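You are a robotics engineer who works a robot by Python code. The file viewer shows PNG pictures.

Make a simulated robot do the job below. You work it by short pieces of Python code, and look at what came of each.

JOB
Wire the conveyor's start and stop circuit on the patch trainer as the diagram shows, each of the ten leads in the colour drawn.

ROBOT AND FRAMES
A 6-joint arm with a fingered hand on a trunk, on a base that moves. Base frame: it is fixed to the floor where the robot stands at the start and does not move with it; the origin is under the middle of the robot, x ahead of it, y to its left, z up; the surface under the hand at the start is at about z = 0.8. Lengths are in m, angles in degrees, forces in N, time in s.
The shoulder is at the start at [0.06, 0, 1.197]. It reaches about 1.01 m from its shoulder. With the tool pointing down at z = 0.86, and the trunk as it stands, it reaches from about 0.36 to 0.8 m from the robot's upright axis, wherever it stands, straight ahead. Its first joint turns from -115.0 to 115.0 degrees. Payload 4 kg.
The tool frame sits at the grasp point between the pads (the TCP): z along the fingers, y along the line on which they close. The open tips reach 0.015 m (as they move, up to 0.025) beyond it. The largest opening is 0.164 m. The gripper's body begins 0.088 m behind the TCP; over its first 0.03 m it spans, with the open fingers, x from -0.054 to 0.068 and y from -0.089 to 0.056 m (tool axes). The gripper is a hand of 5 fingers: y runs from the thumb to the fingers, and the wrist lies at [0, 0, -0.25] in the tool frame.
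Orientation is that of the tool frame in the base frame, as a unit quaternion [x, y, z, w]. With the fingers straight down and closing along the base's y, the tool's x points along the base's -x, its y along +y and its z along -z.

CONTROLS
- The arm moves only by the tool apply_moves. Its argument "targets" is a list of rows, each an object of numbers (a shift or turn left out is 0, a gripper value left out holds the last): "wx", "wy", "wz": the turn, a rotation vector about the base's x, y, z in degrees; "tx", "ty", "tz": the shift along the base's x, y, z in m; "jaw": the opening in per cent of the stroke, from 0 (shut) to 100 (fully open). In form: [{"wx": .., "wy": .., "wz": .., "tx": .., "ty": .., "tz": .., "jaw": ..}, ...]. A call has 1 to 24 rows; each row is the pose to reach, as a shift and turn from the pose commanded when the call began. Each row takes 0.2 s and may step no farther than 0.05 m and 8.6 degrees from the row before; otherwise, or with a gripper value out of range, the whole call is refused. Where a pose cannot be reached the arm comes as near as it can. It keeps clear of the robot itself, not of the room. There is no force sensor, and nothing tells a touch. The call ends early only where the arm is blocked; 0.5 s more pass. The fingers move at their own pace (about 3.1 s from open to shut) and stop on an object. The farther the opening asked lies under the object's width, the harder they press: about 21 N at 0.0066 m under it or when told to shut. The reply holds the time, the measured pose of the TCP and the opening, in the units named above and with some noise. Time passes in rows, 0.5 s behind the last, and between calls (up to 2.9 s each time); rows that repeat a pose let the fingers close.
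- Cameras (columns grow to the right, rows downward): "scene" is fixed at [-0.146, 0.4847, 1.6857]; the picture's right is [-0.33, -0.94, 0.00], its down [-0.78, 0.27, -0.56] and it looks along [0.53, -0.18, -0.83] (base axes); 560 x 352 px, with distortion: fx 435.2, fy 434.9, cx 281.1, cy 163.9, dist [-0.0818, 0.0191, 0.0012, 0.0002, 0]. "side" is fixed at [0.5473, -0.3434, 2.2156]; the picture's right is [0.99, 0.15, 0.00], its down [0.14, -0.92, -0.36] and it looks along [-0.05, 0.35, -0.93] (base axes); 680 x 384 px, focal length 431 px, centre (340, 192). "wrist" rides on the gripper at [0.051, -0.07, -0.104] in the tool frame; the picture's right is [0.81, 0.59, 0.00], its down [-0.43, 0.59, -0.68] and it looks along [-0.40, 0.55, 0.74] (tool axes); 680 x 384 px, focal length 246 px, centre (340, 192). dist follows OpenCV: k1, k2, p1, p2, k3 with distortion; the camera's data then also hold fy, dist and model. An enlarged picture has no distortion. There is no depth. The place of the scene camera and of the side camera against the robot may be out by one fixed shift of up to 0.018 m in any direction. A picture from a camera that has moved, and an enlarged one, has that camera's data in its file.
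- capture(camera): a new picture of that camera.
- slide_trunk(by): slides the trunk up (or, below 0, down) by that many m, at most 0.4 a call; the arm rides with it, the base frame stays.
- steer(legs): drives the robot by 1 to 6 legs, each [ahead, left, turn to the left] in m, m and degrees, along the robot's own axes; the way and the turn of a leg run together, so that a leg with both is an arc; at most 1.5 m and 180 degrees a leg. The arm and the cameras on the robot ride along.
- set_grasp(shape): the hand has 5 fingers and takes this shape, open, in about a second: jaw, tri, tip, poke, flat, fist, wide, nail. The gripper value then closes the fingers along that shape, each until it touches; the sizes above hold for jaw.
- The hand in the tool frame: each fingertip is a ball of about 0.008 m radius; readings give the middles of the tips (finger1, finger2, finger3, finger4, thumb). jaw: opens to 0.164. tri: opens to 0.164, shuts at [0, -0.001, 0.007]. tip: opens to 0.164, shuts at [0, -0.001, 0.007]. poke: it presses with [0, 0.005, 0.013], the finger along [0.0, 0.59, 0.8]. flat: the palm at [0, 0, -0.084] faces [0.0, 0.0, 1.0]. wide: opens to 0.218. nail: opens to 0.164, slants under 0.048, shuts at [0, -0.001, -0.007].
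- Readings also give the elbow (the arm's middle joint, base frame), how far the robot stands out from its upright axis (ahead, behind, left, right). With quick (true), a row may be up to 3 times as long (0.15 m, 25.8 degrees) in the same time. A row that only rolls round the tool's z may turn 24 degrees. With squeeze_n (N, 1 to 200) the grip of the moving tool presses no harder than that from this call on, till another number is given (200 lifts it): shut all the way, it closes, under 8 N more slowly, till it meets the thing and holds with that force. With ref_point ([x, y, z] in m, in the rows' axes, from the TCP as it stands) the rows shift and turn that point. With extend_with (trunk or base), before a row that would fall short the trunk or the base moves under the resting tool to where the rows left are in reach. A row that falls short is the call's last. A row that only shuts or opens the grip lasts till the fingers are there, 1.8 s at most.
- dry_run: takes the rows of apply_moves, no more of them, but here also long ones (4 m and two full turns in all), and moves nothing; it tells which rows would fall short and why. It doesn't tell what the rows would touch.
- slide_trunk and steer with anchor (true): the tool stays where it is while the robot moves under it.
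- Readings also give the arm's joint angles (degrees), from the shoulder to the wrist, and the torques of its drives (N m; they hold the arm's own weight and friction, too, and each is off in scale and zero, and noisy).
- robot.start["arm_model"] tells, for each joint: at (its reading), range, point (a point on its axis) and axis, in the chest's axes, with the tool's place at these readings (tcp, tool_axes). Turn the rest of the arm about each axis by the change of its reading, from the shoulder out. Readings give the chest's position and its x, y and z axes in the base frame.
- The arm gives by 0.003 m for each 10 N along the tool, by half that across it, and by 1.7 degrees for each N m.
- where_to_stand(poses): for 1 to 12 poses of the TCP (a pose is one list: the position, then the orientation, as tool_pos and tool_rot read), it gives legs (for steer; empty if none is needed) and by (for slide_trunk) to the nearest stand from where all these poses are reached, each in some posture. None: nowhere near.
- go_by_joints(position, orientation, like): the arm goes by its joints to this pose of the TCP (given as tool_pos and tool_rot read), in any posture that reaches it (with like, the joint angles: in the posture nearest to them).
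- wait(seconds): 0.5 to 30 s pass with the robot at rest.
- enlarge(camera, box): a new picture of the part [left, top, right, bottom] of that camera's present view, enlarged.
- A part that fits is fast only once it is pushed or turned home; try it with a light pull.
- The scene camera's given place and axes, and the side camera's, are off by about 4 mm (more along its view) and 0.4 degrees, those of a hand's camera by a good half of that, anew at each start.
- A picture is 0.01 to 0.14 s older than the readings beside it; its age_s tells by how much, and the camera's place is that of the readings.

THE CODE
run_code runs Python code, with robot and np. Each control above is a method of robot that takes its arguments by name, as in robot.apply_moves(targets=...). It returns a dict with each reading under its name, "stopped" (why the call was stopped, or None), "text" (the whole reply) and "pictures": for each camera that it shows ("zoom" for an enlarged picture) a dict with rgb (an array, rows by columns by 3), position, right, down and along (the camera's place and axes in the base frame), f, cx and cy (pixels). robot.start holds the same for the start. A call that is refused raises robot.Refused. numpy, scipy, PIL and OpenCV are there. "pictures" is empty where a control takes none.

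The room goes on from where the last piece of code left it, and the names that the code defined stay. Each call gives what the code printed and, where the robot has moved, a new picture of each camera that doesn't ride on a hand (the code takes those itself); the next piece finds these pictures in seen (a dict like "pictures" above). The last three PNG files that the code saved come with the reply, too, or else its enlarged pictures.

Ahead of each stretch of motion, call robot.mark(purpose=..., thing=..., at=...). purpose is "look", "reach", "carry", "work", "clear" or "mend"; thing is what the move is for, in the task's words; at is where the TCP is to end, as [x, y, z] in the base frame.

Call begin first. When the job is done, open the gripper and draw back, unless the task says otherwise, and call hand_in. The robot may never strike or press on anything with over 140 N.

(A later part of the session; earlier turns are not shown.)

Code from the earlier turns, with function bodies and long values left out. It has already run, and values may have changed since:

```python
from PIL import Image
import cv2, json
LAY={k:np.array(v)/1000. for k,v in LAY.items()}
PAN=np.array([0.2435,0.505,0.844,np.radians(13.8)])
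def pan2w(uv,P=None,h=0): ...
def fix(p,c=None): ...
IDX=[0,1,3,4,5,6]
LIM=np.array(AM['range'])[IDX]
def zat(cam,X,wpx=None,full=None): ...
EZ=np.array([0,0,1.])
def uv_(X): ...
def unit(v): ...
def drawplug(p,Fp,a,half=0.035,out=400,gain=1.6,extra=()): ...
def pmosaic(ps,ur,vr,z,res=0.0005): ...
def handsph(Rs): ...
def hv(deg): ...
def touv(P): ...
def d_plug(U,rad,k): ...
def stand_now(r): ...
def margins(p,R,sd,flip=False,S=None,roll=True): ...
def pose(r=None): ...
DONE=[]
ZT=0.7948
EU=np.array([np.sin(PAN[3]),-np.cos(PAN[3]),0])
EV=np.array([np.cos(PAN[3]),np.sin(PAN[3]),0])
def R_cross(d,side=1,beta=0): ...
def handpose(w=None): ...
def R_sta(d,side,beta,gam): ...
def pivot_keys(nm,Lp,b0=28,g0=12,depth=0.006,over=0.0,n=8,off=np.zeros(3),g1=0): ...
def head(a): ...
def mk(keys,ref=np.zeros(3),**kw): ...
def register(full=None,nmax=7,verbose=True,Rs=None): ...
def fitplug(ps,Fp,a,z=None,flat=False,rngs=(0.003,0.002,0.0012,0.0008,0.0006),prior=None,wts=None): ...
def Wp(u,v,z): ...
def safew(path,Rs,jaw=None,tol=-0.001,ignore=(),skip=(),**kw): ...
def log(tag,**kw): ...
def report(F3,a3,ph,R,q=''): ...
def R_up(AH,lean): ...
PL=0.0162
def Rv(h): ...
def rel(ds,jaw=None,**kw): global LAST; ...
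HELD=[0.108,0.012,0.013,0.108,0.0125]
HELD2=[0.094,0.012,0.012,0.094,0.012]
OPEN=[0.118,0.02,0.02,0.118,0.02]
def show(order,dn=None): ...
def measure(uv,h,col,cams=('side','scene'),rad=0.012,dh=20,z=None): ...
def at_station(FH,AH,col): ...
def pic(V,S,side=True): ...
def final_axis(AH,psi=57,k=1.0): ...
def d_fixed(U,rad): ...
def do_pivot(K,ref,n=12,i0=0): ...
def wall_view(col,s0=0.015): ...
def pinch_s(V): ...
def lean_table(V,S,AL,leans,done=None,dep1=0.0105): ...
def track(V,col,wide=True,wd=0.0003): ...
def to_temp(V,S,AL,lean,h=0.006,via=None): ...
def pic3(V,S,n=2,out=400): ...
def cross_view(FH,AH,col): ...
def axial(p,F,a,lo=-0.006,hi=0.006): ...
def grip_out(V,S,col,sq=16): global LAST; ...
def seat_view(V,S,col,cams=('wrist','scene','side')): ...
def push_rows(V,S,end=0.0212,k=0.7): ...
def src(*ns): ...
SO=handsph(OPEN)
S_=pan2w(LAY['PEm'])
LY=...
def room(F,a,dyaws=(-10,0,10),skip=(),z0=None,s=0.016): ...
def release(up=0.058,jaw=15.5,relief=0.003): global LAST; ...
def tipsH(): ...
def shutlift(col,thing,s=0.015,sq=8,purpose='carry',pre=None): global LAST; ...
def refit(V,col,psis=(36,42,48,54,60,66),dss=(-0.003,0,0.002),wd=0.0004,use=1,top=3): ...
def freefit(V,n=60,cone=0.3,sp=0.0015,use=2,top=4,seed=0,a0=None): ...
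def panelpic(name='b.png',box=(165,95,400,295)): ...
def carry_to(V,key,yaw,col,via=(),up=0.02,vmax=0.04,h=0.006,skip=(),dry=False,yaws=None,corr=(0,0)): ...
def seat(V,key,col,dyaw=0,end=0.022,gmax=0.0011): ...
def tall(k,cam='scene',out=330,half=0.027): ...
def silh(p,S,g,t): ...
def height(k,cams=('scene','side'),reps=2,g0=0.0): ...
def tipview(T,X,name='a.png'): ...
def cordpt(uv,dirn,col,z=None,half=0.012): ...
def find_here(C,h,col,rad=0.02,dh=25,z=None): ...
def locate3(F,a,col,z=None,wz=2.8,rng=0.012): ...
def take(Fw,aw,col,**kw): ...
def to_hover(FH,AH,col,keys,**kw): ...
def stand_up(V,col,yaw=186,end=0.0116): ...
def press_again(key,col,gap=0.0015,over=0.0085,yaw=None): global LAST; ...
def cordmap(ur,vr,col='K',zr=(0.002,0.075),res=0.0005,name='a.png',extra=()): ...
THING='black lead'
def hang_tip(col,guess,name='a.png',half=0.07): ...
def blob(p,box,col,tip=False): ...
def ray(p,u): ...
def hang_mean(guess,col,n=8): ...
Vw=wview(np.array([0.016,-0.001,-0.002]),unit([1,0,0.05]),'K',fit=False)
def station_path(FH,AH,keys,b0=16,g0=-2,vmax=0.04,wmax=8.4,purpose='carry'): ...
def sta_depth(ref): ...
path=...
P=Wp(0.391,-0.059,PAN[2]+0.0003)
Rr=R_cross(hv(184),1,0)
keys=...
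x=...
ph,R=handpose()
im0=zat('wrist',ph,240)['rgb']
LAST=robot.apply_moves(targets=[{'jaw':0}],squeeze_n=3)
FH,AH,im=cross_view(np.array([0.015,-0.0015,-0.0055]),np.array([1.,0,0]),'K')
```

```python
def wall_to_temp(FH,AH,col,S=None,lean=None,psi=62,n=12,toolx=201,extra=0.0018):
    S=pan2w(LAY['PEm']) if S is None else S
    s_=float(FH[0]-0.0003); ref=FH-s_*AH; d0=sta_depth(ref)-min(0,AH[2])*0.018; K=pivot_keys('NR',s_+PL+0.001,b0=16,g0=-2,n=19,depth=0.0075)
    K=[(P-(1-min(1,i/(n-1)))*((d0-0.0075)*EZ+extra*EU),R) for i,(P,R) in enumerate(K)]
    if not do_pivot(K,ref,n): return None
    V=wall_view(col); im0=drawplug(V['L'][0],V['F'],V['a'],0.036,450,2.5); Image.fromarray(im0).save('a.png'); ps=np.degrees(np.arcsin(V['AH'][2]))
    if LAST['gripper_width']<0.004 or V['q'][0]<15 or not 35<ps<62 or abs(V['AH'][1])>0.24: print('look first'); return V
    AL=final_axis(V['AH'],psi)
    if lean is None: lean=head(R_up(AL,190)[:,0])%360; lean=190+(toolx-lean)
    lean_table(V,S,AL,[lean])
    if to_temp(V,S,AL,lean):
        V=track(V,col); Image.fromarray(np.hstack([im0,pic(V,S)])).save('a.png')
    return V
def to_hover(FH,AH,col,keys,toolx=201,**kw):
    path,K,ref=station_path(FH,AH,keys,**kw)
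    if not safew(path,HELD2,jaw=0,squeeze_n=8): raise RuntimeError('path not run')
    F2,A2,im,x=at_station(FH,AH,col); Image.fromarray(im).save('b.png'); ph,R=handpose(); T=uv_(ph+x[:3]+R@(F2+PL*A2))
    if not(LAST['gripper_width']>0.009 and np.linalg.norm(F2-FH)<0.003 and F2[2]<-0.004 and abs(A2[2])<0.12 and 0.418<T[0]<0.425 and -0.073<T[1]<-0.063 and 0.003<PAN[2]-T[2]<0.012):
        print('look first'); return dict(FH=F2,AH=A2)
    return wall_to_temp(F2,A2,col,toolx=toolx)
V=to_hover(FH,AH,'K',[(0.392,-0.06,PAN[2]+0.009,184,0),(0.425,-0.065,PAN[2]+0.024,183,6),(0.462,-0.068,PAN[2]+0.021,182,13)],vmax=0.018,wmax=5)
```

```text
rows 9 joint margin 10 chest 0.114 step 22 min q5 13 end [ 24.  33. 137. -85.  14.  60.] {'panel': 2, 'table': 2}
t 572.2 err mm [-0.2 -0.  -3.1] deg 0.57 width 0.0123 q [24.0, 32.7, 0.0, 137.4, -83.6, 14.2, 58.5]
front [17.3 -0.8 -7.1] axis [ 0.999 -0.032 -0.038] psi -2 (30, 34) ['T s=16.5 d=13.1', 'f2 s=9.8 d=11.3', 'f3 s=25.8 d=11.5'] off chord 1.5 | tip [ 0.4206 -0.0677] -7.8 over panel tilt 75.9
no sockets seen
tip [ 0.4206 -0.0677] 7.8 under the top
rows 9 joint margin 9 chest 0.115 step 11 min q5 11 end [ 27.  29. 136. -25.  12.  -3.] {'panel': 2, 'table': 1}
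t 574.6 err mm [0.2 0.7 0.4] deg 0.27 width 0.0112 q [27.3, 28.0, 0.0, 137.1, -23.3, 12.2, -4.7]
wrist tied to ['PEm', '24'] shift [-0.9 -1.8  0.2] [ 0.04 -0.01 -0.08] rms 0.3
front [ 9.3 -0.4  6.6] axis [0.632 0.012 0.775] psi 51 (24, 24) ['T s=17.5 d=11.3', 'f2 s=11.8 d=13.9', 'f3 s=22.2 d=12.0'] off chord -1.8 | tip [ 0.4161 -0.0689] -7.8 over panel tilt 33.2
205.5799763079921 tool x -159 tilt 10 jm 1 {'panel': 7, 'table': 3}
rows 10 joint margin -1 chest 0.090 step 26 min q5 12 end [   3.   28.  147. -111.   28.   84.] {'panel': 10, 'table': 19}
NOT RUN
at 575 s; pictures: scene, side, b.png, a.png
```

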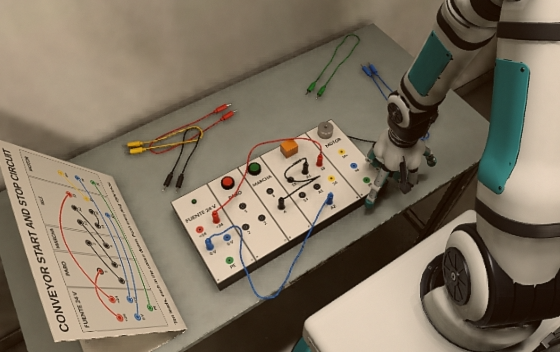

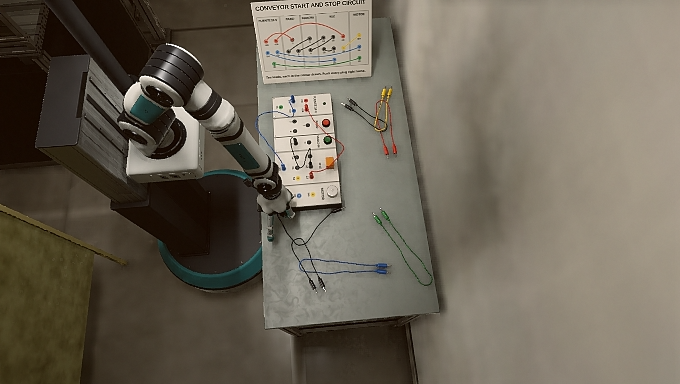

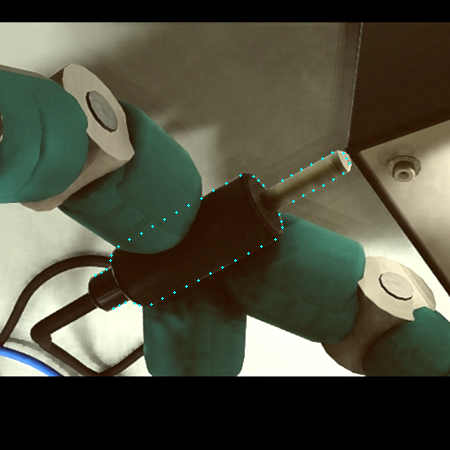

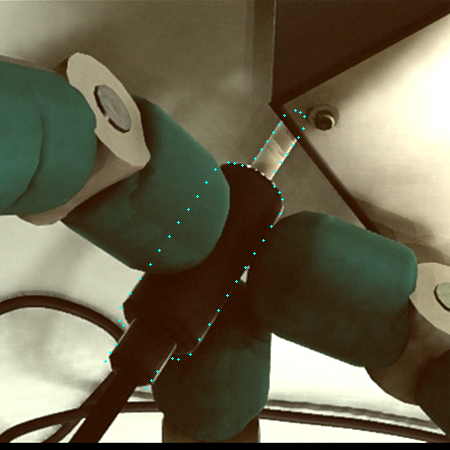

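```python
def lean_opts(V,S,psis=(62,66),txs=(186,191,196,201,206,211,216),done=None,dep1=0.0105):
    done=DONE if done is None else done; s=pinch_s(V); pinH=V['FH']-s*V['AH']; q0=np.array(LAST['joint angles'])[IDX]; out=[]; sd=stand_now(LAST)
    for psi in psis:
      AL=final_axis(V['AH'],psi); l0=head(R_up(AL,190)[:,0])%360
      for tx in txs:
        lean=190+tx-l0; Ri=R_up(AL,lean); w={}; a0_=Ri@V['AH']; jm=99
        for a,dep in ((a0_,-0.008),(a0_,0.003),(-EZ,0.004),(-EZ,dep1)):
            p=S-(s+PL-dep)*a-Ri@pinH
            if dep<0: p=p+0.005*EZ-0.004*EU-0.005*EV
            for Rs in (HELD,HELD2):
                Sp=handsph(Rs); U=touv(Sp[:,:3]@Ri.T+p); o=d_fixed(U,Sp[:,3])
                for k in done: o[k]=d_plug(U,Sp[:,3],k)
                for k,v in o.items(): w[k]=min(w.get(k,9),v.min())
            q,j,cm=min([margins(p,Ri,sd,f) for f in (False,True)],key=lambda x:np.abs(x[0]-q0).sum()); jm=min(jm,j)
        out.append((min(min(w.values())*1000,6)+2*min(jm-2.5,0)-0.02*abs(tx-201)-0.2*(psi-62),psi,tx,lean,jm,{k:round(v*1000) for k,v in w.items() if v<0.015},AL))
    out.sort(key=lambda x:-x[0]); return out
def lean_over(V,col,S=None,im0=None,**kw):
    S=S_ if S is None else S; o=lean_opts(V,S,**kw)
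    for x in o[:3]: print('%.1f psi %d tool x %d jm %.0f'%(x[0],x[1],x[2],x[4]),x[5])
    if o[0][0]<0: print('no room'); return V
    if to_temp(V,S,o[0][6],o[0][3]):
        V=track(V,col); Image.fromarray(np.hstack(([] if im0 is None else [im0])+[pic(V,S)])).save('a.png')
    return V
V=lean_over(V,'K')
```

```text
1.7 psi 66 tool x 196 jm 1 {'panel': 7, 'table': 8}
1.0 psi 62 tool x 191 jm 3 {'panel': 1, 'table': 3}
0.3 psi 62 tool x 196 jm 1 {'panel': 7, 'table': 3}
rows 9 joint margin 1 chest 0.094 step 27 min q5 12 end [   6.   27.  146. -105.   24.   81.] {'panel': 10, 'table': 23}
NOT RUN
at 575 s; pictures: none, as the robot has not moved
```

```python
am=robot.start['arm_model']
print(LIM.tolist()); print(str(am)[:1500]); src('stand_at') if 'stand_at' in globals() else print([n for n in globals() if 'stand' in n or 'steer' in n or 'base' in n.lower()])
```

```text
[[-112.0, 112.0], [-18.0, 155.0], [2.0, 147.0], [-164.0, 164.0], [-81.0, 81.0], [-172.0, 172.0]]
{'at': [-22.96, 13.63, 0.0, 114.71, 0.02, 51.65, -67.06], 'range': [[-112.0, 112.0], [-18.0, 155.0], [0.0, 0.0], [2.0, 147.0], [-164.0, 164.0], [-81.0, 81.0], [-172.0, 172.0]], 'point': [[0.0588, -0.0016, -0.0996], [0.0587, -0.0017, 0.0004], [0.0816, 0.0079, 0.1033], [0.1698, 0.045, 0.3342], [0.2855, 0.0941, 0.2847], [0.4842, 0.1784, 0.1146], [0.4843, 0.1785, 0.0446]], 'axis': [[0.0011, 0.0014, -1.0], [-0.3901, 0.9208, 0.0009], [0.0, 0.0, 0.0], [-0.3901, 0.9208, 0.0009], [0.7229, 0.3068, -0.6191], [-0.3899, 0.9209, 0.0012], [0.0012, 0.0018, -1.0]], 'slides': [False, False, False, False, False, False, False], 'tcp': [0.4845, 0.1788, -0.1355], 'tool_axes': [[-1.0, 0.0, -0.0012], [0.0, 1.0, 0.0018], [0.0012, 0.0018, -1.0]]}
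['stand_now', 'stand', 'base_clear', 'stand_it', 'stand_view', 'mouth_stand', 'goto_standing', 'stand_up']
at 575 s; pictures: none, as the robot has not moved
```

```python
V=lean_over(V,'K',psis=(66,69),txs=(188,191,194))
```

```text
1.7 psi 66 tool x 194 jm 1 {'panel': 5, 'table': 8}
1.3 psi 69 tool x 194 jm 1 {'panel': 6, 'table': 11}
-0.4 psi 66 tool x 191 jm 2 {'panel': 2, 'table': 8}
rows 9 joint margin 1 chest 0.096 step 26 min q5 12 end [   5.   27.  146. -102.   24.   80.] {'panel': 10, 'table': 23}
t 577.0 err mm [ 0.6 -0.  -0.3] deg 0.18 width 0.01 q [5.9, 25.9, 0.0, 146.2, -102.6, 23.7, 80.2]
wrist tied to ['PEm', '13'] shift [-0.6  0.2 -0.5] [0.01 0.01 0.  ] rms 0.0
front [7.9 0.4 9.1] axis [0.535 0.036 0.844] psi 58 (33, 34) ['T s=19.2 d=11.7', 'f2 s=14.5 d=13.9', 'f3 s=22.3 d=12.1'] off chord -0.8 | tip [ 0.3769 -0.051 ] 3.8 over panel tilt 8.2
at 577 s; pictures: scene, side, a.png
```

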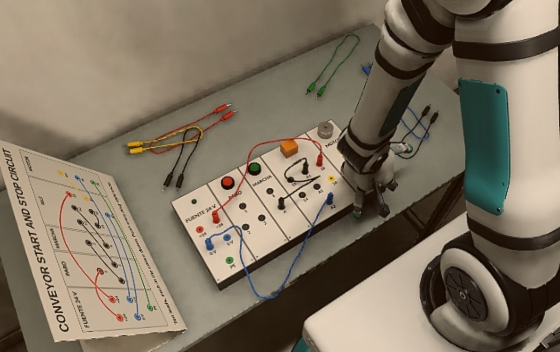

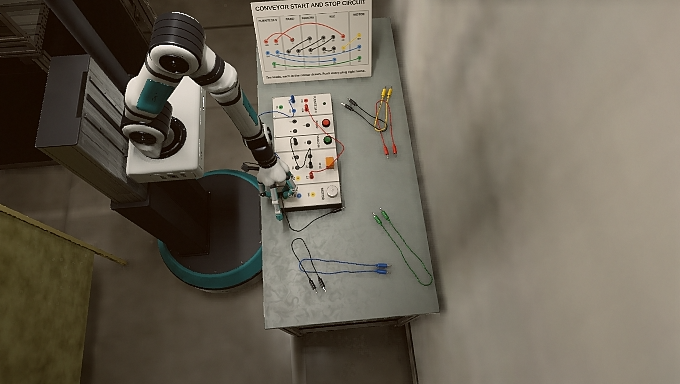

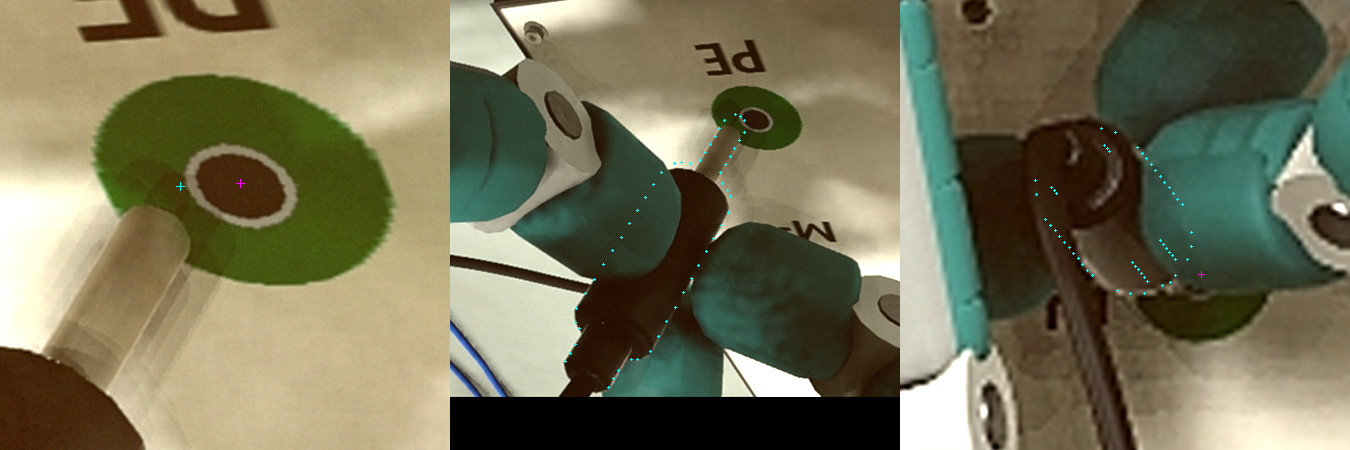

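```python
def polish(V,use=2,rng=0.005):
    ph,R=V['ph'],V['R']; d,s=axial(V['L'][0],V['F'],V['a'],-rng,rng); F0=V['F']+d*V['a']; a0_=V['a']
    pr=lambda f,b:np.r_[(f-0.015*b-(F0-0.015*a0_))/0.002,(b-a0_)/0.08]
    F,a,q=fitplug(V['L'][:use],F0,a0_,rngs=(0.0012,0.0008,0.0005,0.0004),prior=pr)
    V=dict(V); V.update(F=F,a=a,q=q); V['FH'],V['AH']=report(F,a,ph,R,(q,'axial %.1f (%.1f)'%(d*1000,s))); return V
V2=polish(V); V2=polish(V2,rng=0.002); Image.fromarray(pic(V2,S_)).save('a.png')
```

```text
front [7.3 0.3 8. ] axis [0.521 0.05  0.852] psi 58 ((36, 41), 'axial -1.2 (5.5)') ['T s=18.2 d=11.4', 'f2 s=13.3 d=13.9', 'f3 s=20.9 d=12.5'] off chord -1.1 | tip [ 0.3772 -0.0508] 5.0 over panel tilt 8.1
front [7.3 0.3 8. ] axis [0.52  0.05  0.852] psi 58 ((36, 41), 'axial 0.0 (5.0)') ['T s=18.2 d=11.4', 'f2 s=13.3 d=13.9', 'f3 s=20.9 d=12.5'] off chord -1.1 | tip [ 0.3772 -0.0508] 5.0 over panel tilt 8.1
at 577 s; pictures: a.png
```

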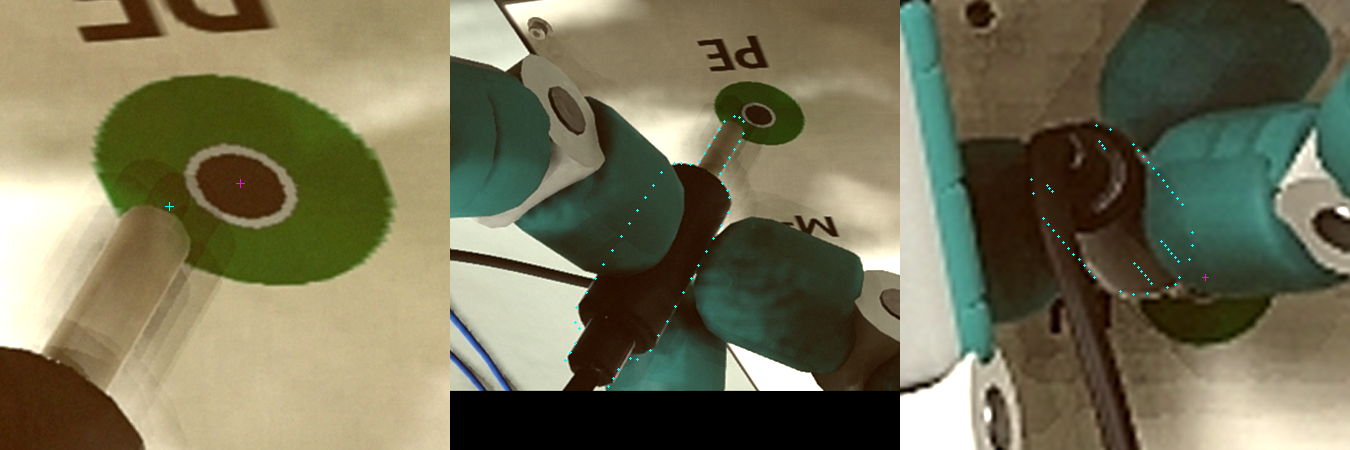

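```python
V=dict(V2); V['F']=V['F']-0.001*V['a']; V['FH']=V['FH']-0.001*V['AH']
V,ok=stand_up(V,'K'); print(ok)
e2=robot.enlarge(camera='side',box=[270,175,420,290])['pictures']['zoom']['rgb']; Image.fromarray(e2).save('c.png')
```

```text
t 578.3 width 0.0101 
wrist tied to ['PEm', '13'] shift [-0.6  0.4 -0.7] [ 0.1  -0.01 -0.06] rms 0.2
front [6.7 0.5 8.4] axis [0.513 0.06  0.857] psi 59 (27, 27) ['T s=18.3 d=11.5', 'f2 s=13.3 d=14.3', 'f3 s=20.8 d=12.4'] off chord -0.6 | tip [ 0.3757 -0.047 ] -2.8 over panel tilt 8.3
t 580.0 width 0.0093 
wrist tied to ['PEm', 'M+', '13'] shift [-0.7 -1.2 -1.2] [ 0.04  0.01 -0.  ] rms 0.3
front [ 6.3 -0.9  8.9] axis [ 0.421 -0.048  0.906] psi 65 (20, 20) ['T s=17.5 d=11.8', 'f2 s=16.0 d=12.9', 'f3 s=20.7 d=11.8'] off chord -2.2 | tip [ 0.3762 -0.047 ] -10.6 over panel tilt 1.3
rows 8 joint margin 3 chest 0.109 step 35 min q5 12 end [ 20.  27. 135.   0.  17. -27.] {'panel': 8, 'table': 13}
t 582.4 err mm [ 0.7 -0.1 -1.5] deg 0.28 width 0.0238 q [20.8, 26.8, 0.0, 135.7, 0.4, 17.3, -27.6]
wrist tied to ['24', 'M+'] shift [-0.2 -0.9  0.5] [-0.    0.   -0.04] rms 0.1
front [-0.5 -1.1 17.3] axis [0.028 0.002 1.   ] psi 88 (23, 25) ['T s=24.6 d=18.5', 'f2 s=23.5 d=21.3', 'f3 s=25.8 d=19.6'] off chord -4.8 | tip [ 0.376  -0.0472] -10.6 over panel tilt 1.6
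True
at 582 s; pictures: scene, side, b.png, a.png, c.png
```

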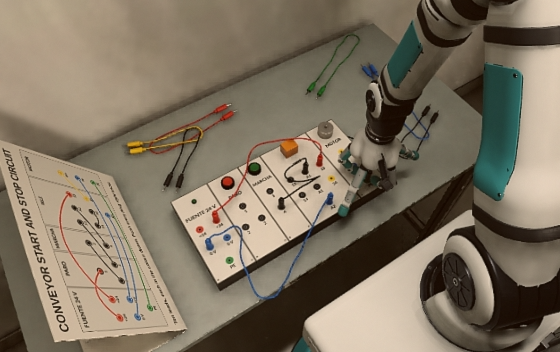

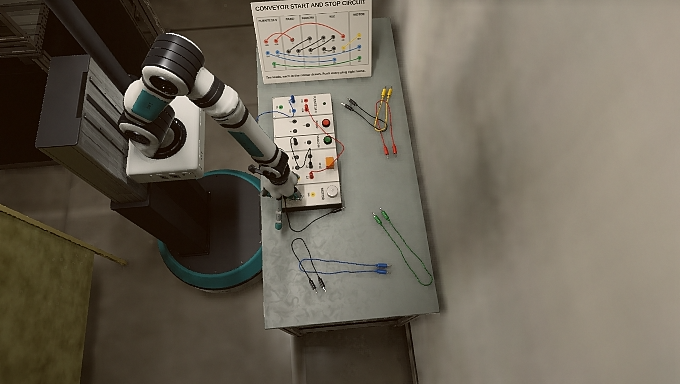

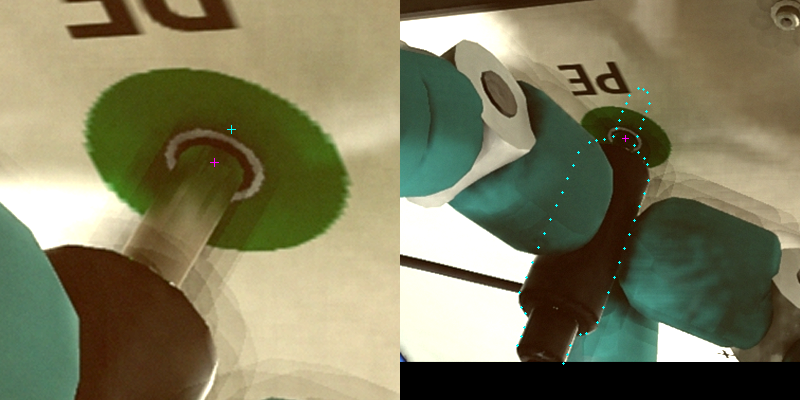

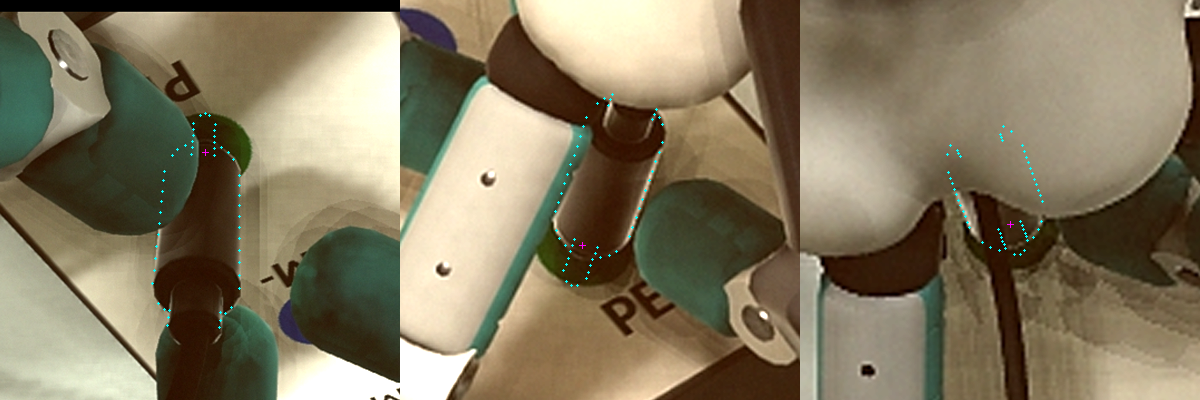

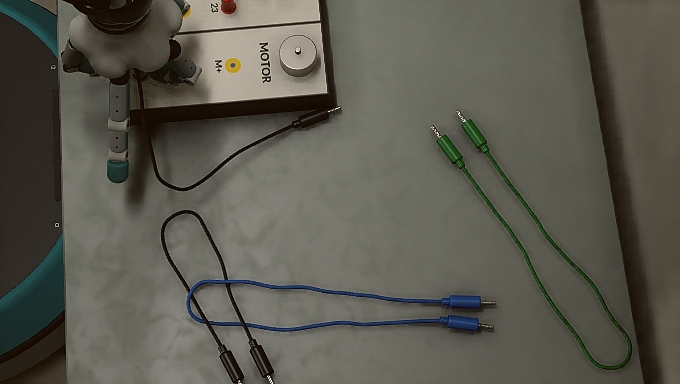

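```python
V=grip_out(V,S_,'K'); Image.fromarray(pic3(V,S_,2)).save('c.png')
assert V['q'][0]>=14 and 0.0052<LAST['gripper_width']<0.0082 and V['AH'][2]>0.996
show(['M+'])
V=carry_to(V,'M+',186,'K',via=[(0.405,-0.02,0.046),(0.41,0.03,0.048)],vmax=0.022)
e2=robot.enlarge(camera='side',box=[270,175,420,290])['pictures']['zoom']['rgb']; Image.fromarray(e2).save('b.png')
```

```text
centre [-0.7 -1.6  1.9]
shut 584.7 0.0081
t 586.0 width 0.0083 
wrist tied to ['PEm', '24'] shift [-0.6 -0.8 -1.4] [ 0.01  0.01 -0.05] rms 0.2
front [ 1.   0.8 17.5] axis [0.048 0.037 0.998] psi 87 ((19, 19), 'axial -3.4 3.4') ['T s=25.2 d=10.8', 'f2 s=24.5 d=12.7', 'f3 s=25.4 d=13.1'] off chord -3.0 | tip [ 0.3755 -0.0472] 10.0 over panel tilt 3.5
Traceback (most recent call last):
  File "code275", line 2, in <module>
    assert V['q'][0]>=14 and 0.0052<LAST['gripper_width']<0.0082 and V['AH'][2]>0.996
           ^^^^^^^^^^^^^^^^^^^^^^^^^^^^^^^^^^^^^^^^^^^^^^^^^^^^^^^^^^^^^^^^^^^^^^^^^^
AssertionError
at 586 s; pictures: scene, side, c.png
```

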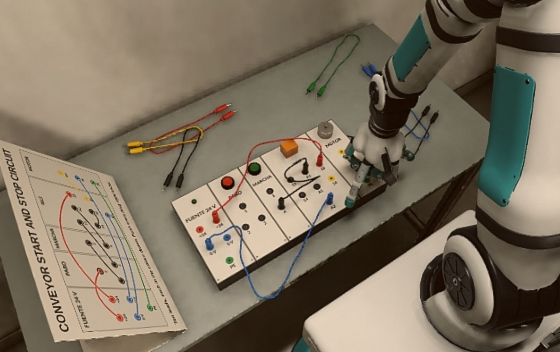

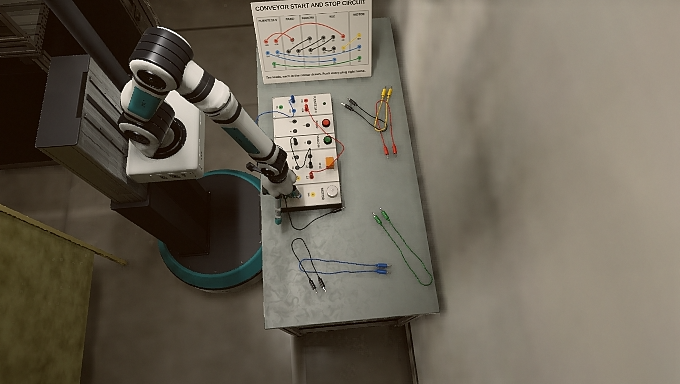

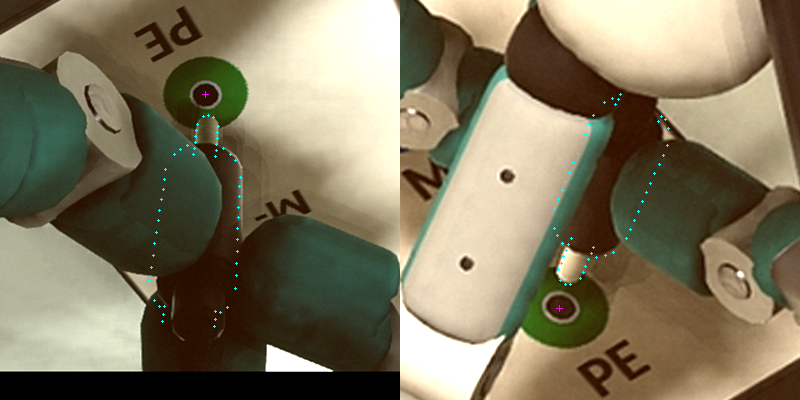

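```python
V['AH']=unit([0.025,0.015,1]); show(['M+'])
V=carry_to(V,'M+',186,'K',via=[(0.405,-0.02,0.046),(0.41,0.03,0.048)],vmax=0.022)
e2=robot.enlarge(camera='side',box=[270,175,420,290])['pictures']['zoom']['rgb']; Image.fromarray(e2).save('b.png')
```

```text
M+ 6-6(2@6) 30-57(18@42) 105-111(7@108) 150-150(2@150) 174-210(15@180) 249-273(15@261) 321-327(7@324)
rows 9 joint margin 12 chest 0.138 step 4 min q5 20 end [ 16.  32. 120.   0.  27. -23.] {'motor': 29, 'panel': 26, '23': 28, 'A1u': 28, 'A2': 30}
t 588.1 err mm [-0.9  1.2 -0. ] deg 0.30 width 0.0083 q [16.6, 31.5, 0.0, 120.8, 0.2, 27.6, -22.7]
wrist tied to ['M-', 'M+'] shift [-0.2 -1.  -0.8] [-0.01 -0.   -0.06] rms 0.3
front [ 1.   1.1 17.7] axis [0.043 0.032 0.999] psi 87 ((20, 21), 'axial -0.0 3.1') ['T s=25.3 d=11.2', 'f2 s=24.7 d=12.3', 'f3 s=25.6 d=12.9'] off chord -3.3 | tip [0.3743 0.0469] 5.5 over panel tilt 3.1
tip off the hole [-1.6 -0.2  5.5]
at 588 s; pictures: scene, side, a.png, b.png
```

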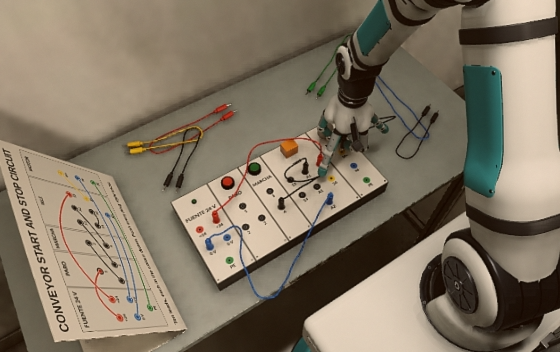

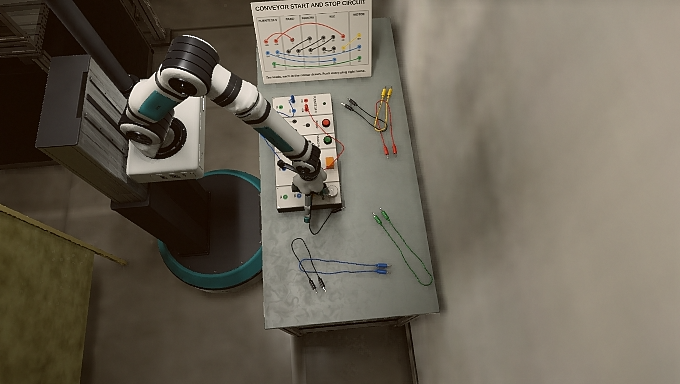

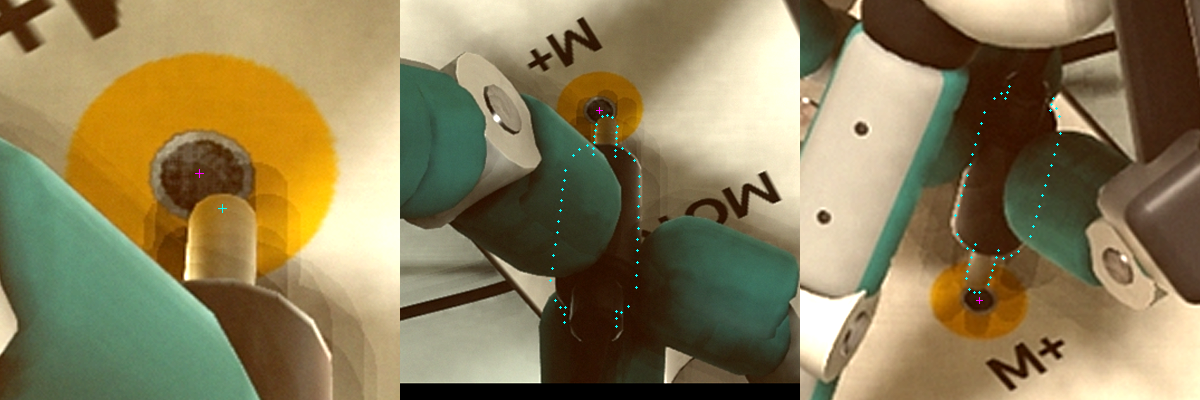

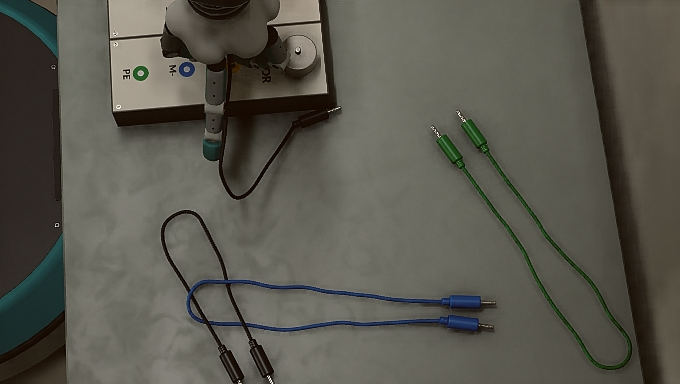

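```python
def park(V,key,col,end=0.0160):
    S=pan2w(LAY[key]); robot.mark(purpose='carry',thing=THING+': stand the plug in a free socket while its twin is fetched',at=list(map(float,S+0.022*EZ)))
    rel(push_rows(V,S,end),jaw=0,squeeze_n=18); V=seat_view(V,S,col)
    assert V['gap']<0.0085
    robot.mark(purpose='clear',thing=THING,at=list(map(float,pose()[0]+0.058*EZ))); release(0.058,relief=0.002); DONE.append(key); return V['gap']
gapM=park(V,'M+','K')
X=Wp(0.46,0.09,ZT+0.003); ps=[fix(zat(c,X)) for c in ('side','scene')]
Image.fromarray(np.hstack([pmosaic([p],(0.40,0.55),(0.0,0.17),ZT+0.002,0.0003) for p in ps])).save('a.png')
```

```text
t 590.0 width 0.0093 
wrist tied to ['M-', '13'] shift [-0.4  0.2  0.4] [ 0.02  0.   -0.04] rms 0.1
front [ 1.2  0.5 16.6] axis [-0.003 -0.003  1.   ] psi 90 (13, 15) ['T s=23.9 d=11.4', 'f2 s=24.3 d=11.3', 'f3 s=24.0 d=12.8'] off chord -4.2 | tip [0.3762 0.047 ] -12.9 over panel tilt 0.4
gap under the body 3.3 mm, hand over panel 19.9
t 591.6 width 0.0255
at 592 s; pictures: scene, side, a.png
```

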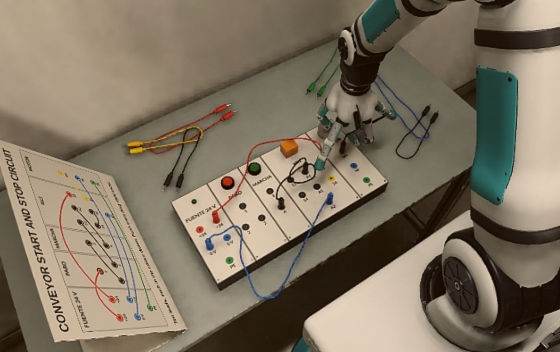

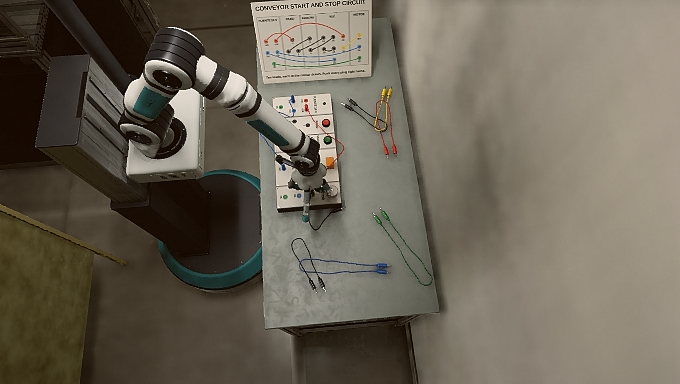

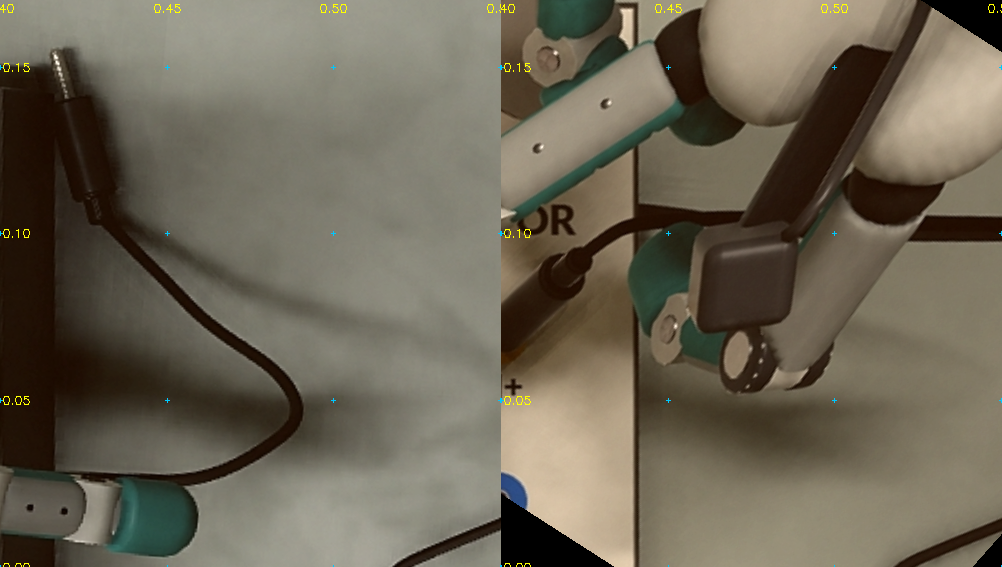

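```python
F4=np.array(LAST['fingertips'])[3]; print(np.round(F4*1000,1))
Rd=R_cross(hv(116),1,-14); P1=Wp(0.4425,0.0945,ZT+0.0085)
robot.mark(purpose='reach',thing=THING+': put a fingertip on its cord',at=list(map(float,P1-Rd@F4)))
ph,R=handpose(); print(uv_(ph+R@F4))
keys=[(Wp(0.487,0.03,PAN[2]+0.105),R_cross(hv(170),1,-3)),(Wp(0.468,0.085,PAN[2]+0.075),R_cross(hv(135),1,-10)),(P1+0.06*EZ+0.006*EV+0.003*EU,Rd),(P1+0.024*EZ,Rd)]
if safew(mk(keys,F4,vmax=0.025,wmax=8.4,vend=0.25),OPEN,jaw=15.5):
    ph,R=handpose(); T=ph+R@np.array(LAST['fingertips'])[3]; print('tip',np.round(uv_(T),4),T[2]-ZT); tipview(T,T)
    Image.fromarray(robot.capture(camera='wrist')['pictures']['wrist']['rgb']).save('b.png')
```

```text
[-109.6  -35.    -7.9]
[0.4902 0.0232 0.9234]
rows 13 joint margin 27 chest 0.200 step 6 min q5 28 end [21. 50. 94. 22. 28. 24.] {'panel': 17, 'table': 26}
t 594.5 err mm [0.  0.6 2.4] deg 0.14 width 0.0255 q [20.9, 48.7, 0.0, 94.4, 21.9, 28.9, 24.4]
tip [0.4411 0.0946 0.833 ] 0.03757491187169393
at 596 s; pictures: scene, side, a.png, b.png
```

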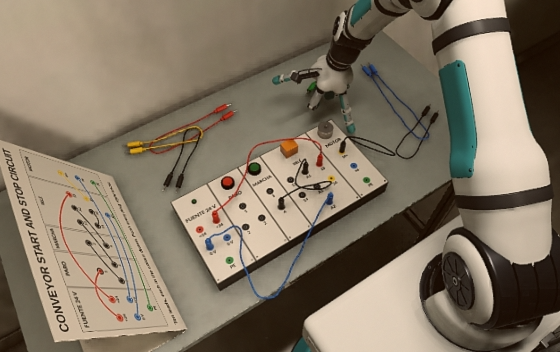

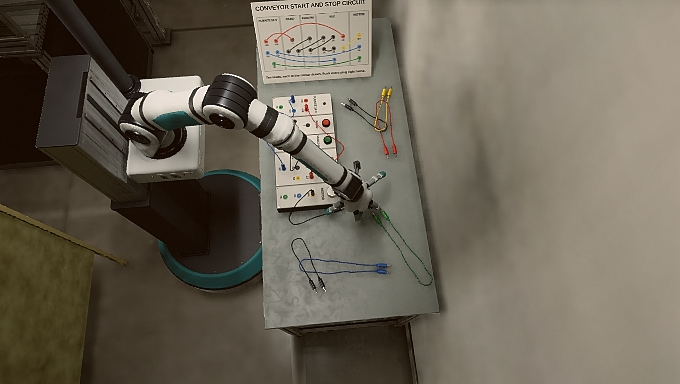

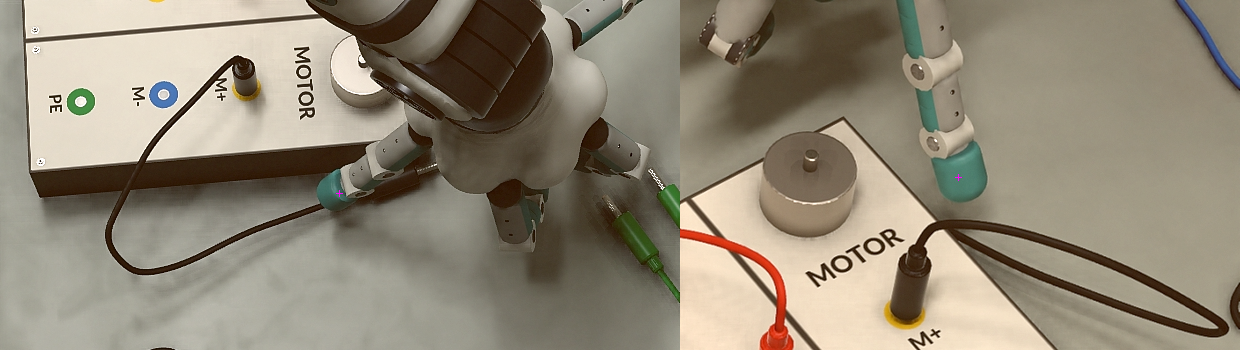

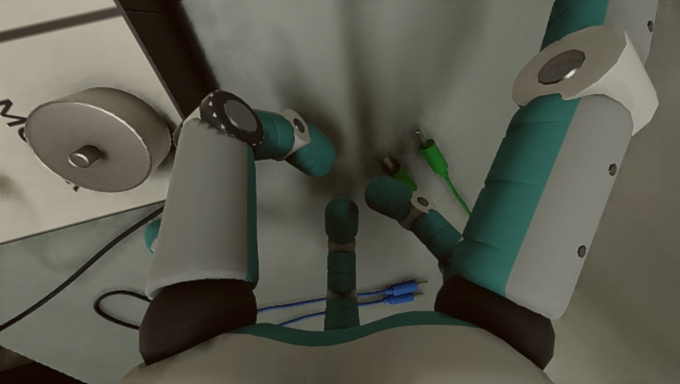

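```python
X=Wp(0.44,0.08,ZT+0.003); ps=[fix(zat(c,X)) for c in ('side',)]+[zat('wrist',X,200)]
Image.fromarray(np.hstack([pmosaic([p],(0.40,0.52),(0.0,0.17),ZT+0.004,0.0003) for p in ps])).save('a.png')
```

```text
at 596 s; pictures: a.png
```

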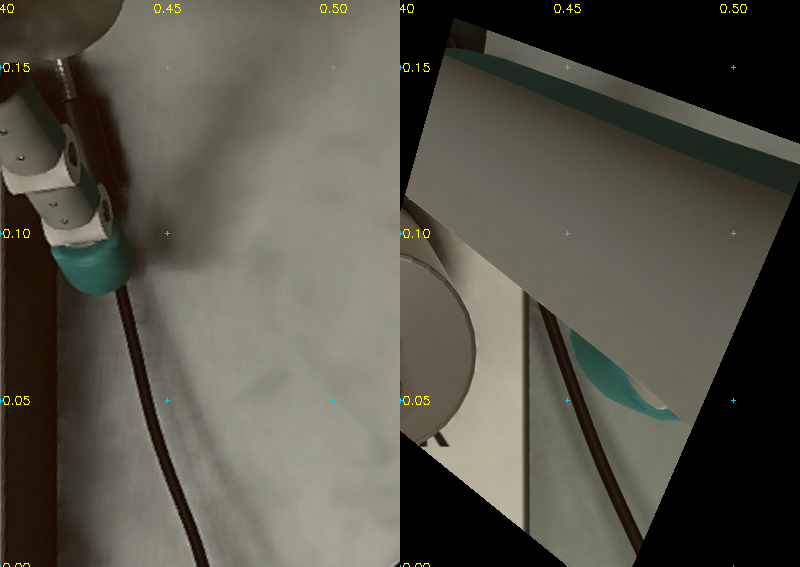

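```python
dz=-(T[2]-ZT-0.008)*EZ-0.001*EU; D=0.043*EU+0.058*EV
robot.mark(purpose='work',thing=THING+': draw its plug away from the panel wall',at=list(map(float,pose()[0]+dz+D)))
rel([dz*0.4,dz*0.75,dz*0.93,dz]+[dz+D*t for t in (0.06,0.2,0.38,0.57,0.76,0.92,1)])
ph,R=handpose(); T=ph+R@np.array(LAST['fingertips'])[3]; print('tip',np.round(uv_(T),4),T[2]-ZT,LAST['joint torques']); tipview(T,T)
```

```text
t 598.9 width 0.0255 
tip [0.4852 0.1465 0.8036] 0.008225219505961556 [-0.36, -27.52, -0.97, -6.28, 0.21, -0.11, 0.09]
at 599 s; pictures: scene, side, a.png
```

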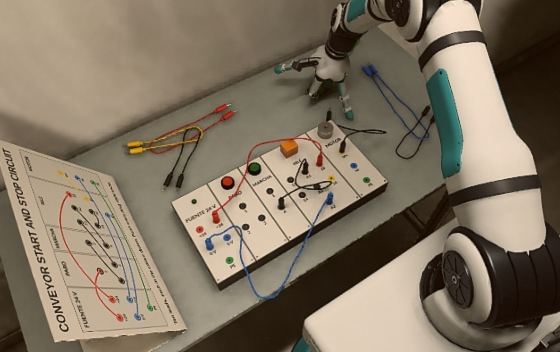

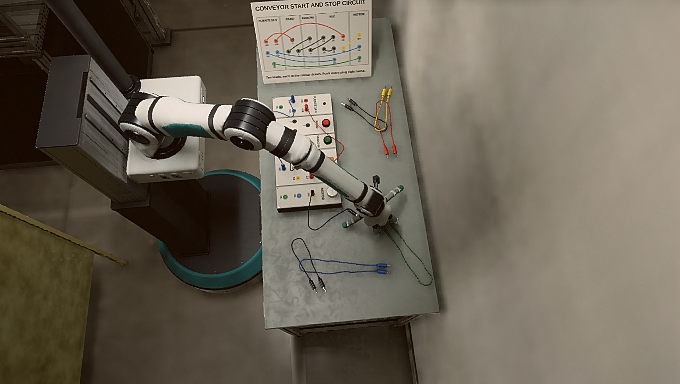

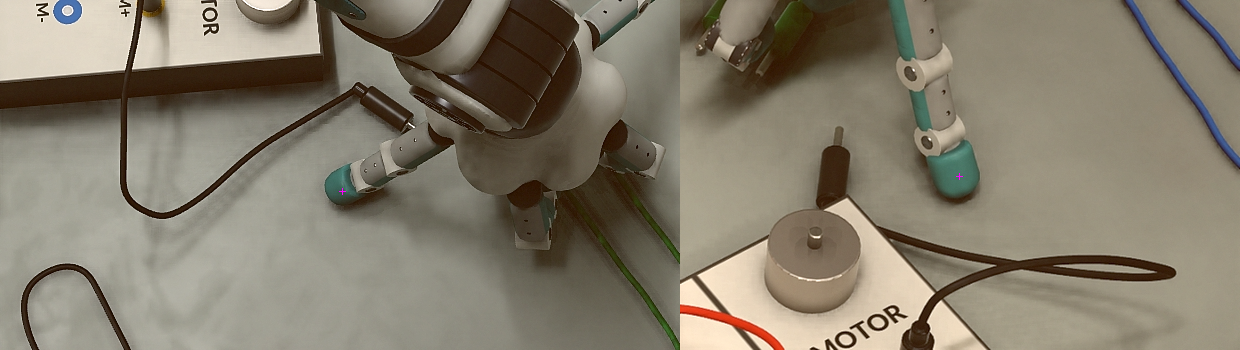

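```python
F,a,im=measure((0.439,0.18),50,'K',rad=0.015); Image.fromarray(im).save('b.png')
J=F-0.037*a; J[2]=ZT+0.0095; h0=head(a); print(np.round(uv_(J),4))
ks=[]
for t in (0,0.25,0.5,0.75,1):
    h=h0-36+t*(104-(h0-36)); ks.append((J+0.037*hv(h)+t*(-0.008*EU+0.014*EV)+0.002*EV,R_cross(hv(118+14*t),1,-14)))
robot.mark(purpose='work',thing=THING+': swing its plug round for the grip',at=list(map(float,ks[-1][0]-ks[-1][1]@F4)))
if safew(mk(ks,F4,vmax=0.011,wmax=4,vend=0.5,vstart=0.6),OPEN,jaw=15.5,ignore=('table',)):
    ph,R=handpose(); T=ph+R@np.array(LAST['fingertips'])[3]; print('tip',np.round(uv_(T),4),T[2]-ZT,LAST['joint torques']); tipview(T,T)
```

```text
plug [0.4479 0.1879] heading 49 (49, 54) [0.95, 0.91] 2
[0.4234 0.1602 0.8049]
rows 13 joint margin 40 chest 0.333 step 2 min q5 36 end [13. 65. 67. 18. 41. 22.] {'table': 0}
t 602.5 err mm [ 1.5  2.  -2.8] deg 0.15 width 0.0255 q [12.8, 64.8, 0.0, 66.9, 17.4, 41.3, 22.6]
tip [0.407  0.2091 0.805 ] 0.0095699057963331 [-0.17, -28.65, -1.21, -6.75, 0.37, -0.11, 0.07]
at 603 s; pictures: scene, side, b.png, a.png
```

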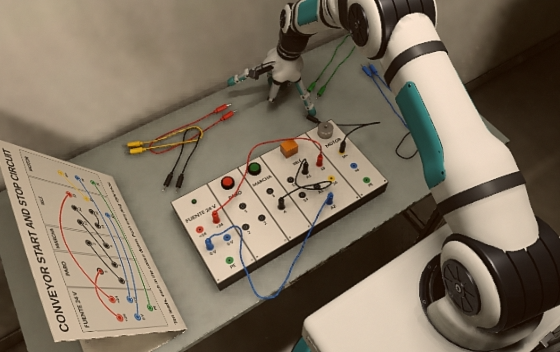

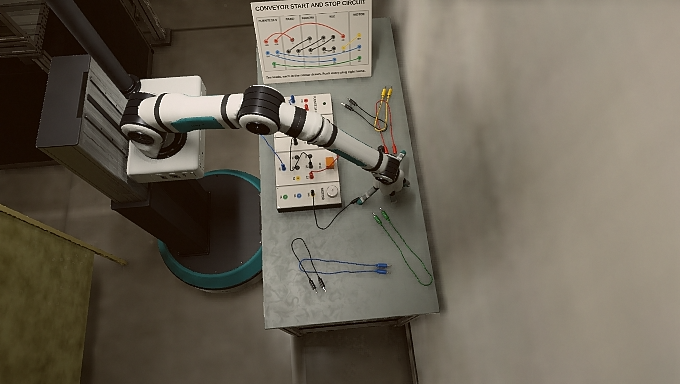

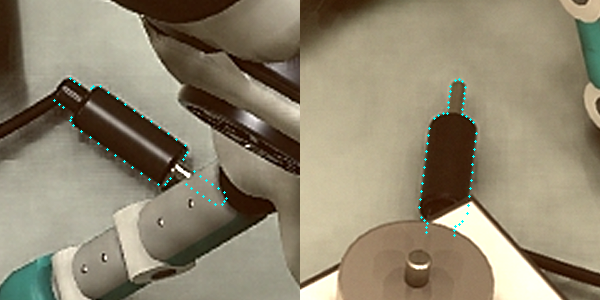

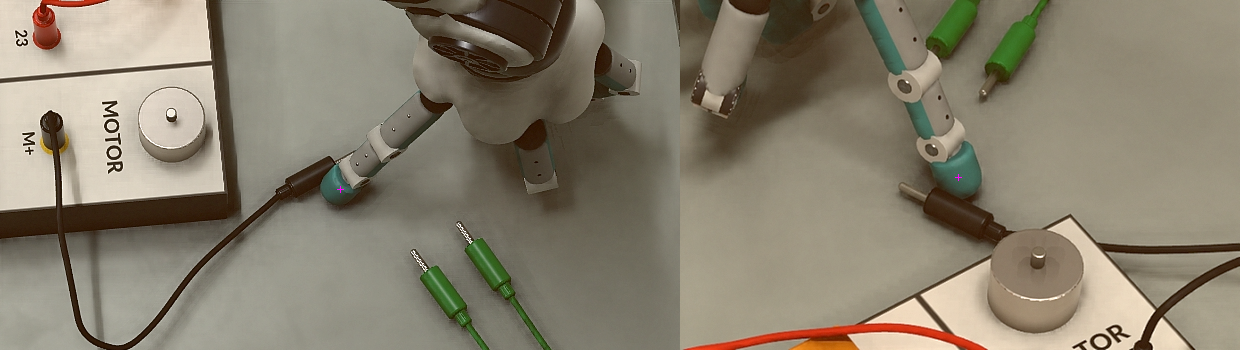

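```python
F,a,im=measure((0.396,0.193),122,'K',rad=0.012); Image.fromarray(im).save('a.png')
for k in ('Kb1','Kb2'): LY.pop(k,None)
room(F,a,dyaws=(0,4,8,12))
```

```text
plug [0.3897 0.204 ] heading 120 (26, 45) [0.82, 0.6] 2
0 {'motor': 9, 'panel': -5} q [14. 57. 87.  0. 36. 45.] 45 spare tips [[0.312, 0.268], [0.424, 0.077]]
4 {'motor': 14, 'panel': 1} q [14. 57. 87.  0. 36. 41.] 45 spare tips [[0.306, 0.262], [0.432, 0.079]]
8 {'motor': 17, 'panel': 0} q [14. 57. 87.  0. 36. 37.] 45 spare tips [[0.302, 0.255], [0.44, 0.082]]
12 {'motor': 13, 'panel': -3} q [14. 57. 87.  0. 36. 33.] 45 spare tips [[0.297, 0.249], [0.447, 0.085]]
at 603 s; pictures: a.png
```

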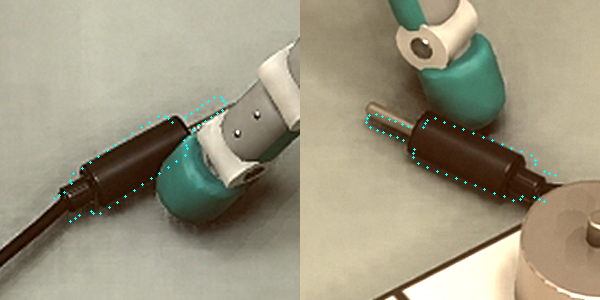

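```python
C=F-0.015*a+0.005*hv(38); C[2]=ZT; robot.mark(purpose='reach',thing=THING,at=list(map(float,C)))
ph,R=handpose()
keys=[(ph+0.016*EZ+0.003*EU+0.003*EV,R_cross(hv(132),1,-12)),(0.45*ph+0.55*C+0.004*EU,R_cross(hv(130),1,-4)),(C+0.030*EZ+0.002*EV,Rv(129))]
keys[1][0][2]=ZT+0.046
if safew(mk(keys,vmax=0.028,wmax=8.4,vend=0.25),OPEN,jaw=15,ignore=('table',)):
    Fw,aw,im=locate3(F,a,'K',rng=0.006); x,_=register()
    ph,R=handpose(); ims=[im]
    for c in ('side','scene'):
        p=fix(zat(c,Wp(0.40,0.15,PAN[2]))); ims.append(cv2.resize((255*np.clip(p['rgb']/255.*1.4,0,1)**0.8).astype(np.uint8),None,fx=450/p['rgb'].shape[0],fy=450/p['rgb'].shape[0])[:450])
    Image.fromarray(np.hstack(ims)).save('a.png')
    for dy in (2,4,6,8):
        Rp=Rv(head(aw)+dy); P0=Fw-0.015*aw+0.005*Rp[:,1]; P0[2]=ZT; U=touv(SO[:,:3]@Rp.T+P0); d=d_fixed(U,SO[:,3])['panel']; i=np.argsort(d)[:3]; print(dy,np.round(d[i]*1000,1),np.round(SO[i,:3]*1000).tolist())
```

```text
rows 8 joint margin 36 chest 0.326 step 5 min q5 38 end [15. 54. 87.  0. 38. 36.] {'motor': 18, 'panel': 6, 'table': 14}
t 604.6 err mm [-1.2 -2.7 -0.1] deg 0.42 width 0.0241 q [15.1, 53.6, 0.0, 88.0, 0.6, 38.0, 35.2]
wrist [0.3911 0.2086] heading 113 (24, 27) axial -0.8 (2.8) against the start value, mm [1.5 4.6 0. ]
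no sockets seen
2 [-9.7 -9.3 -9. ] [[-97.0, -32.0, -38.0], [-108.0, -35.0, -20.0], [-112.0, -36.0, -12.0]]
4 [-6.8 -6.2 -5.4] [[-90.0, -29.0, -48.0], [-97.0, -32.0, -38.0], [-108.0, -35.0, -20.0]]
6 [-4.2 -2.8 -1.6] [[-90.0, -29.0, -48.0], [-97.0, -32.0, -38.0], [-108.0, -35.0, -20.0]]
8 [-1.3  0.6  2.2] [[-90.0, -29.0, -48.0], [-97.0, -32.0, -38.0], [-108.0, -35.0, -20.0]]
at 605 s; pictures: scene, side, a.png
```

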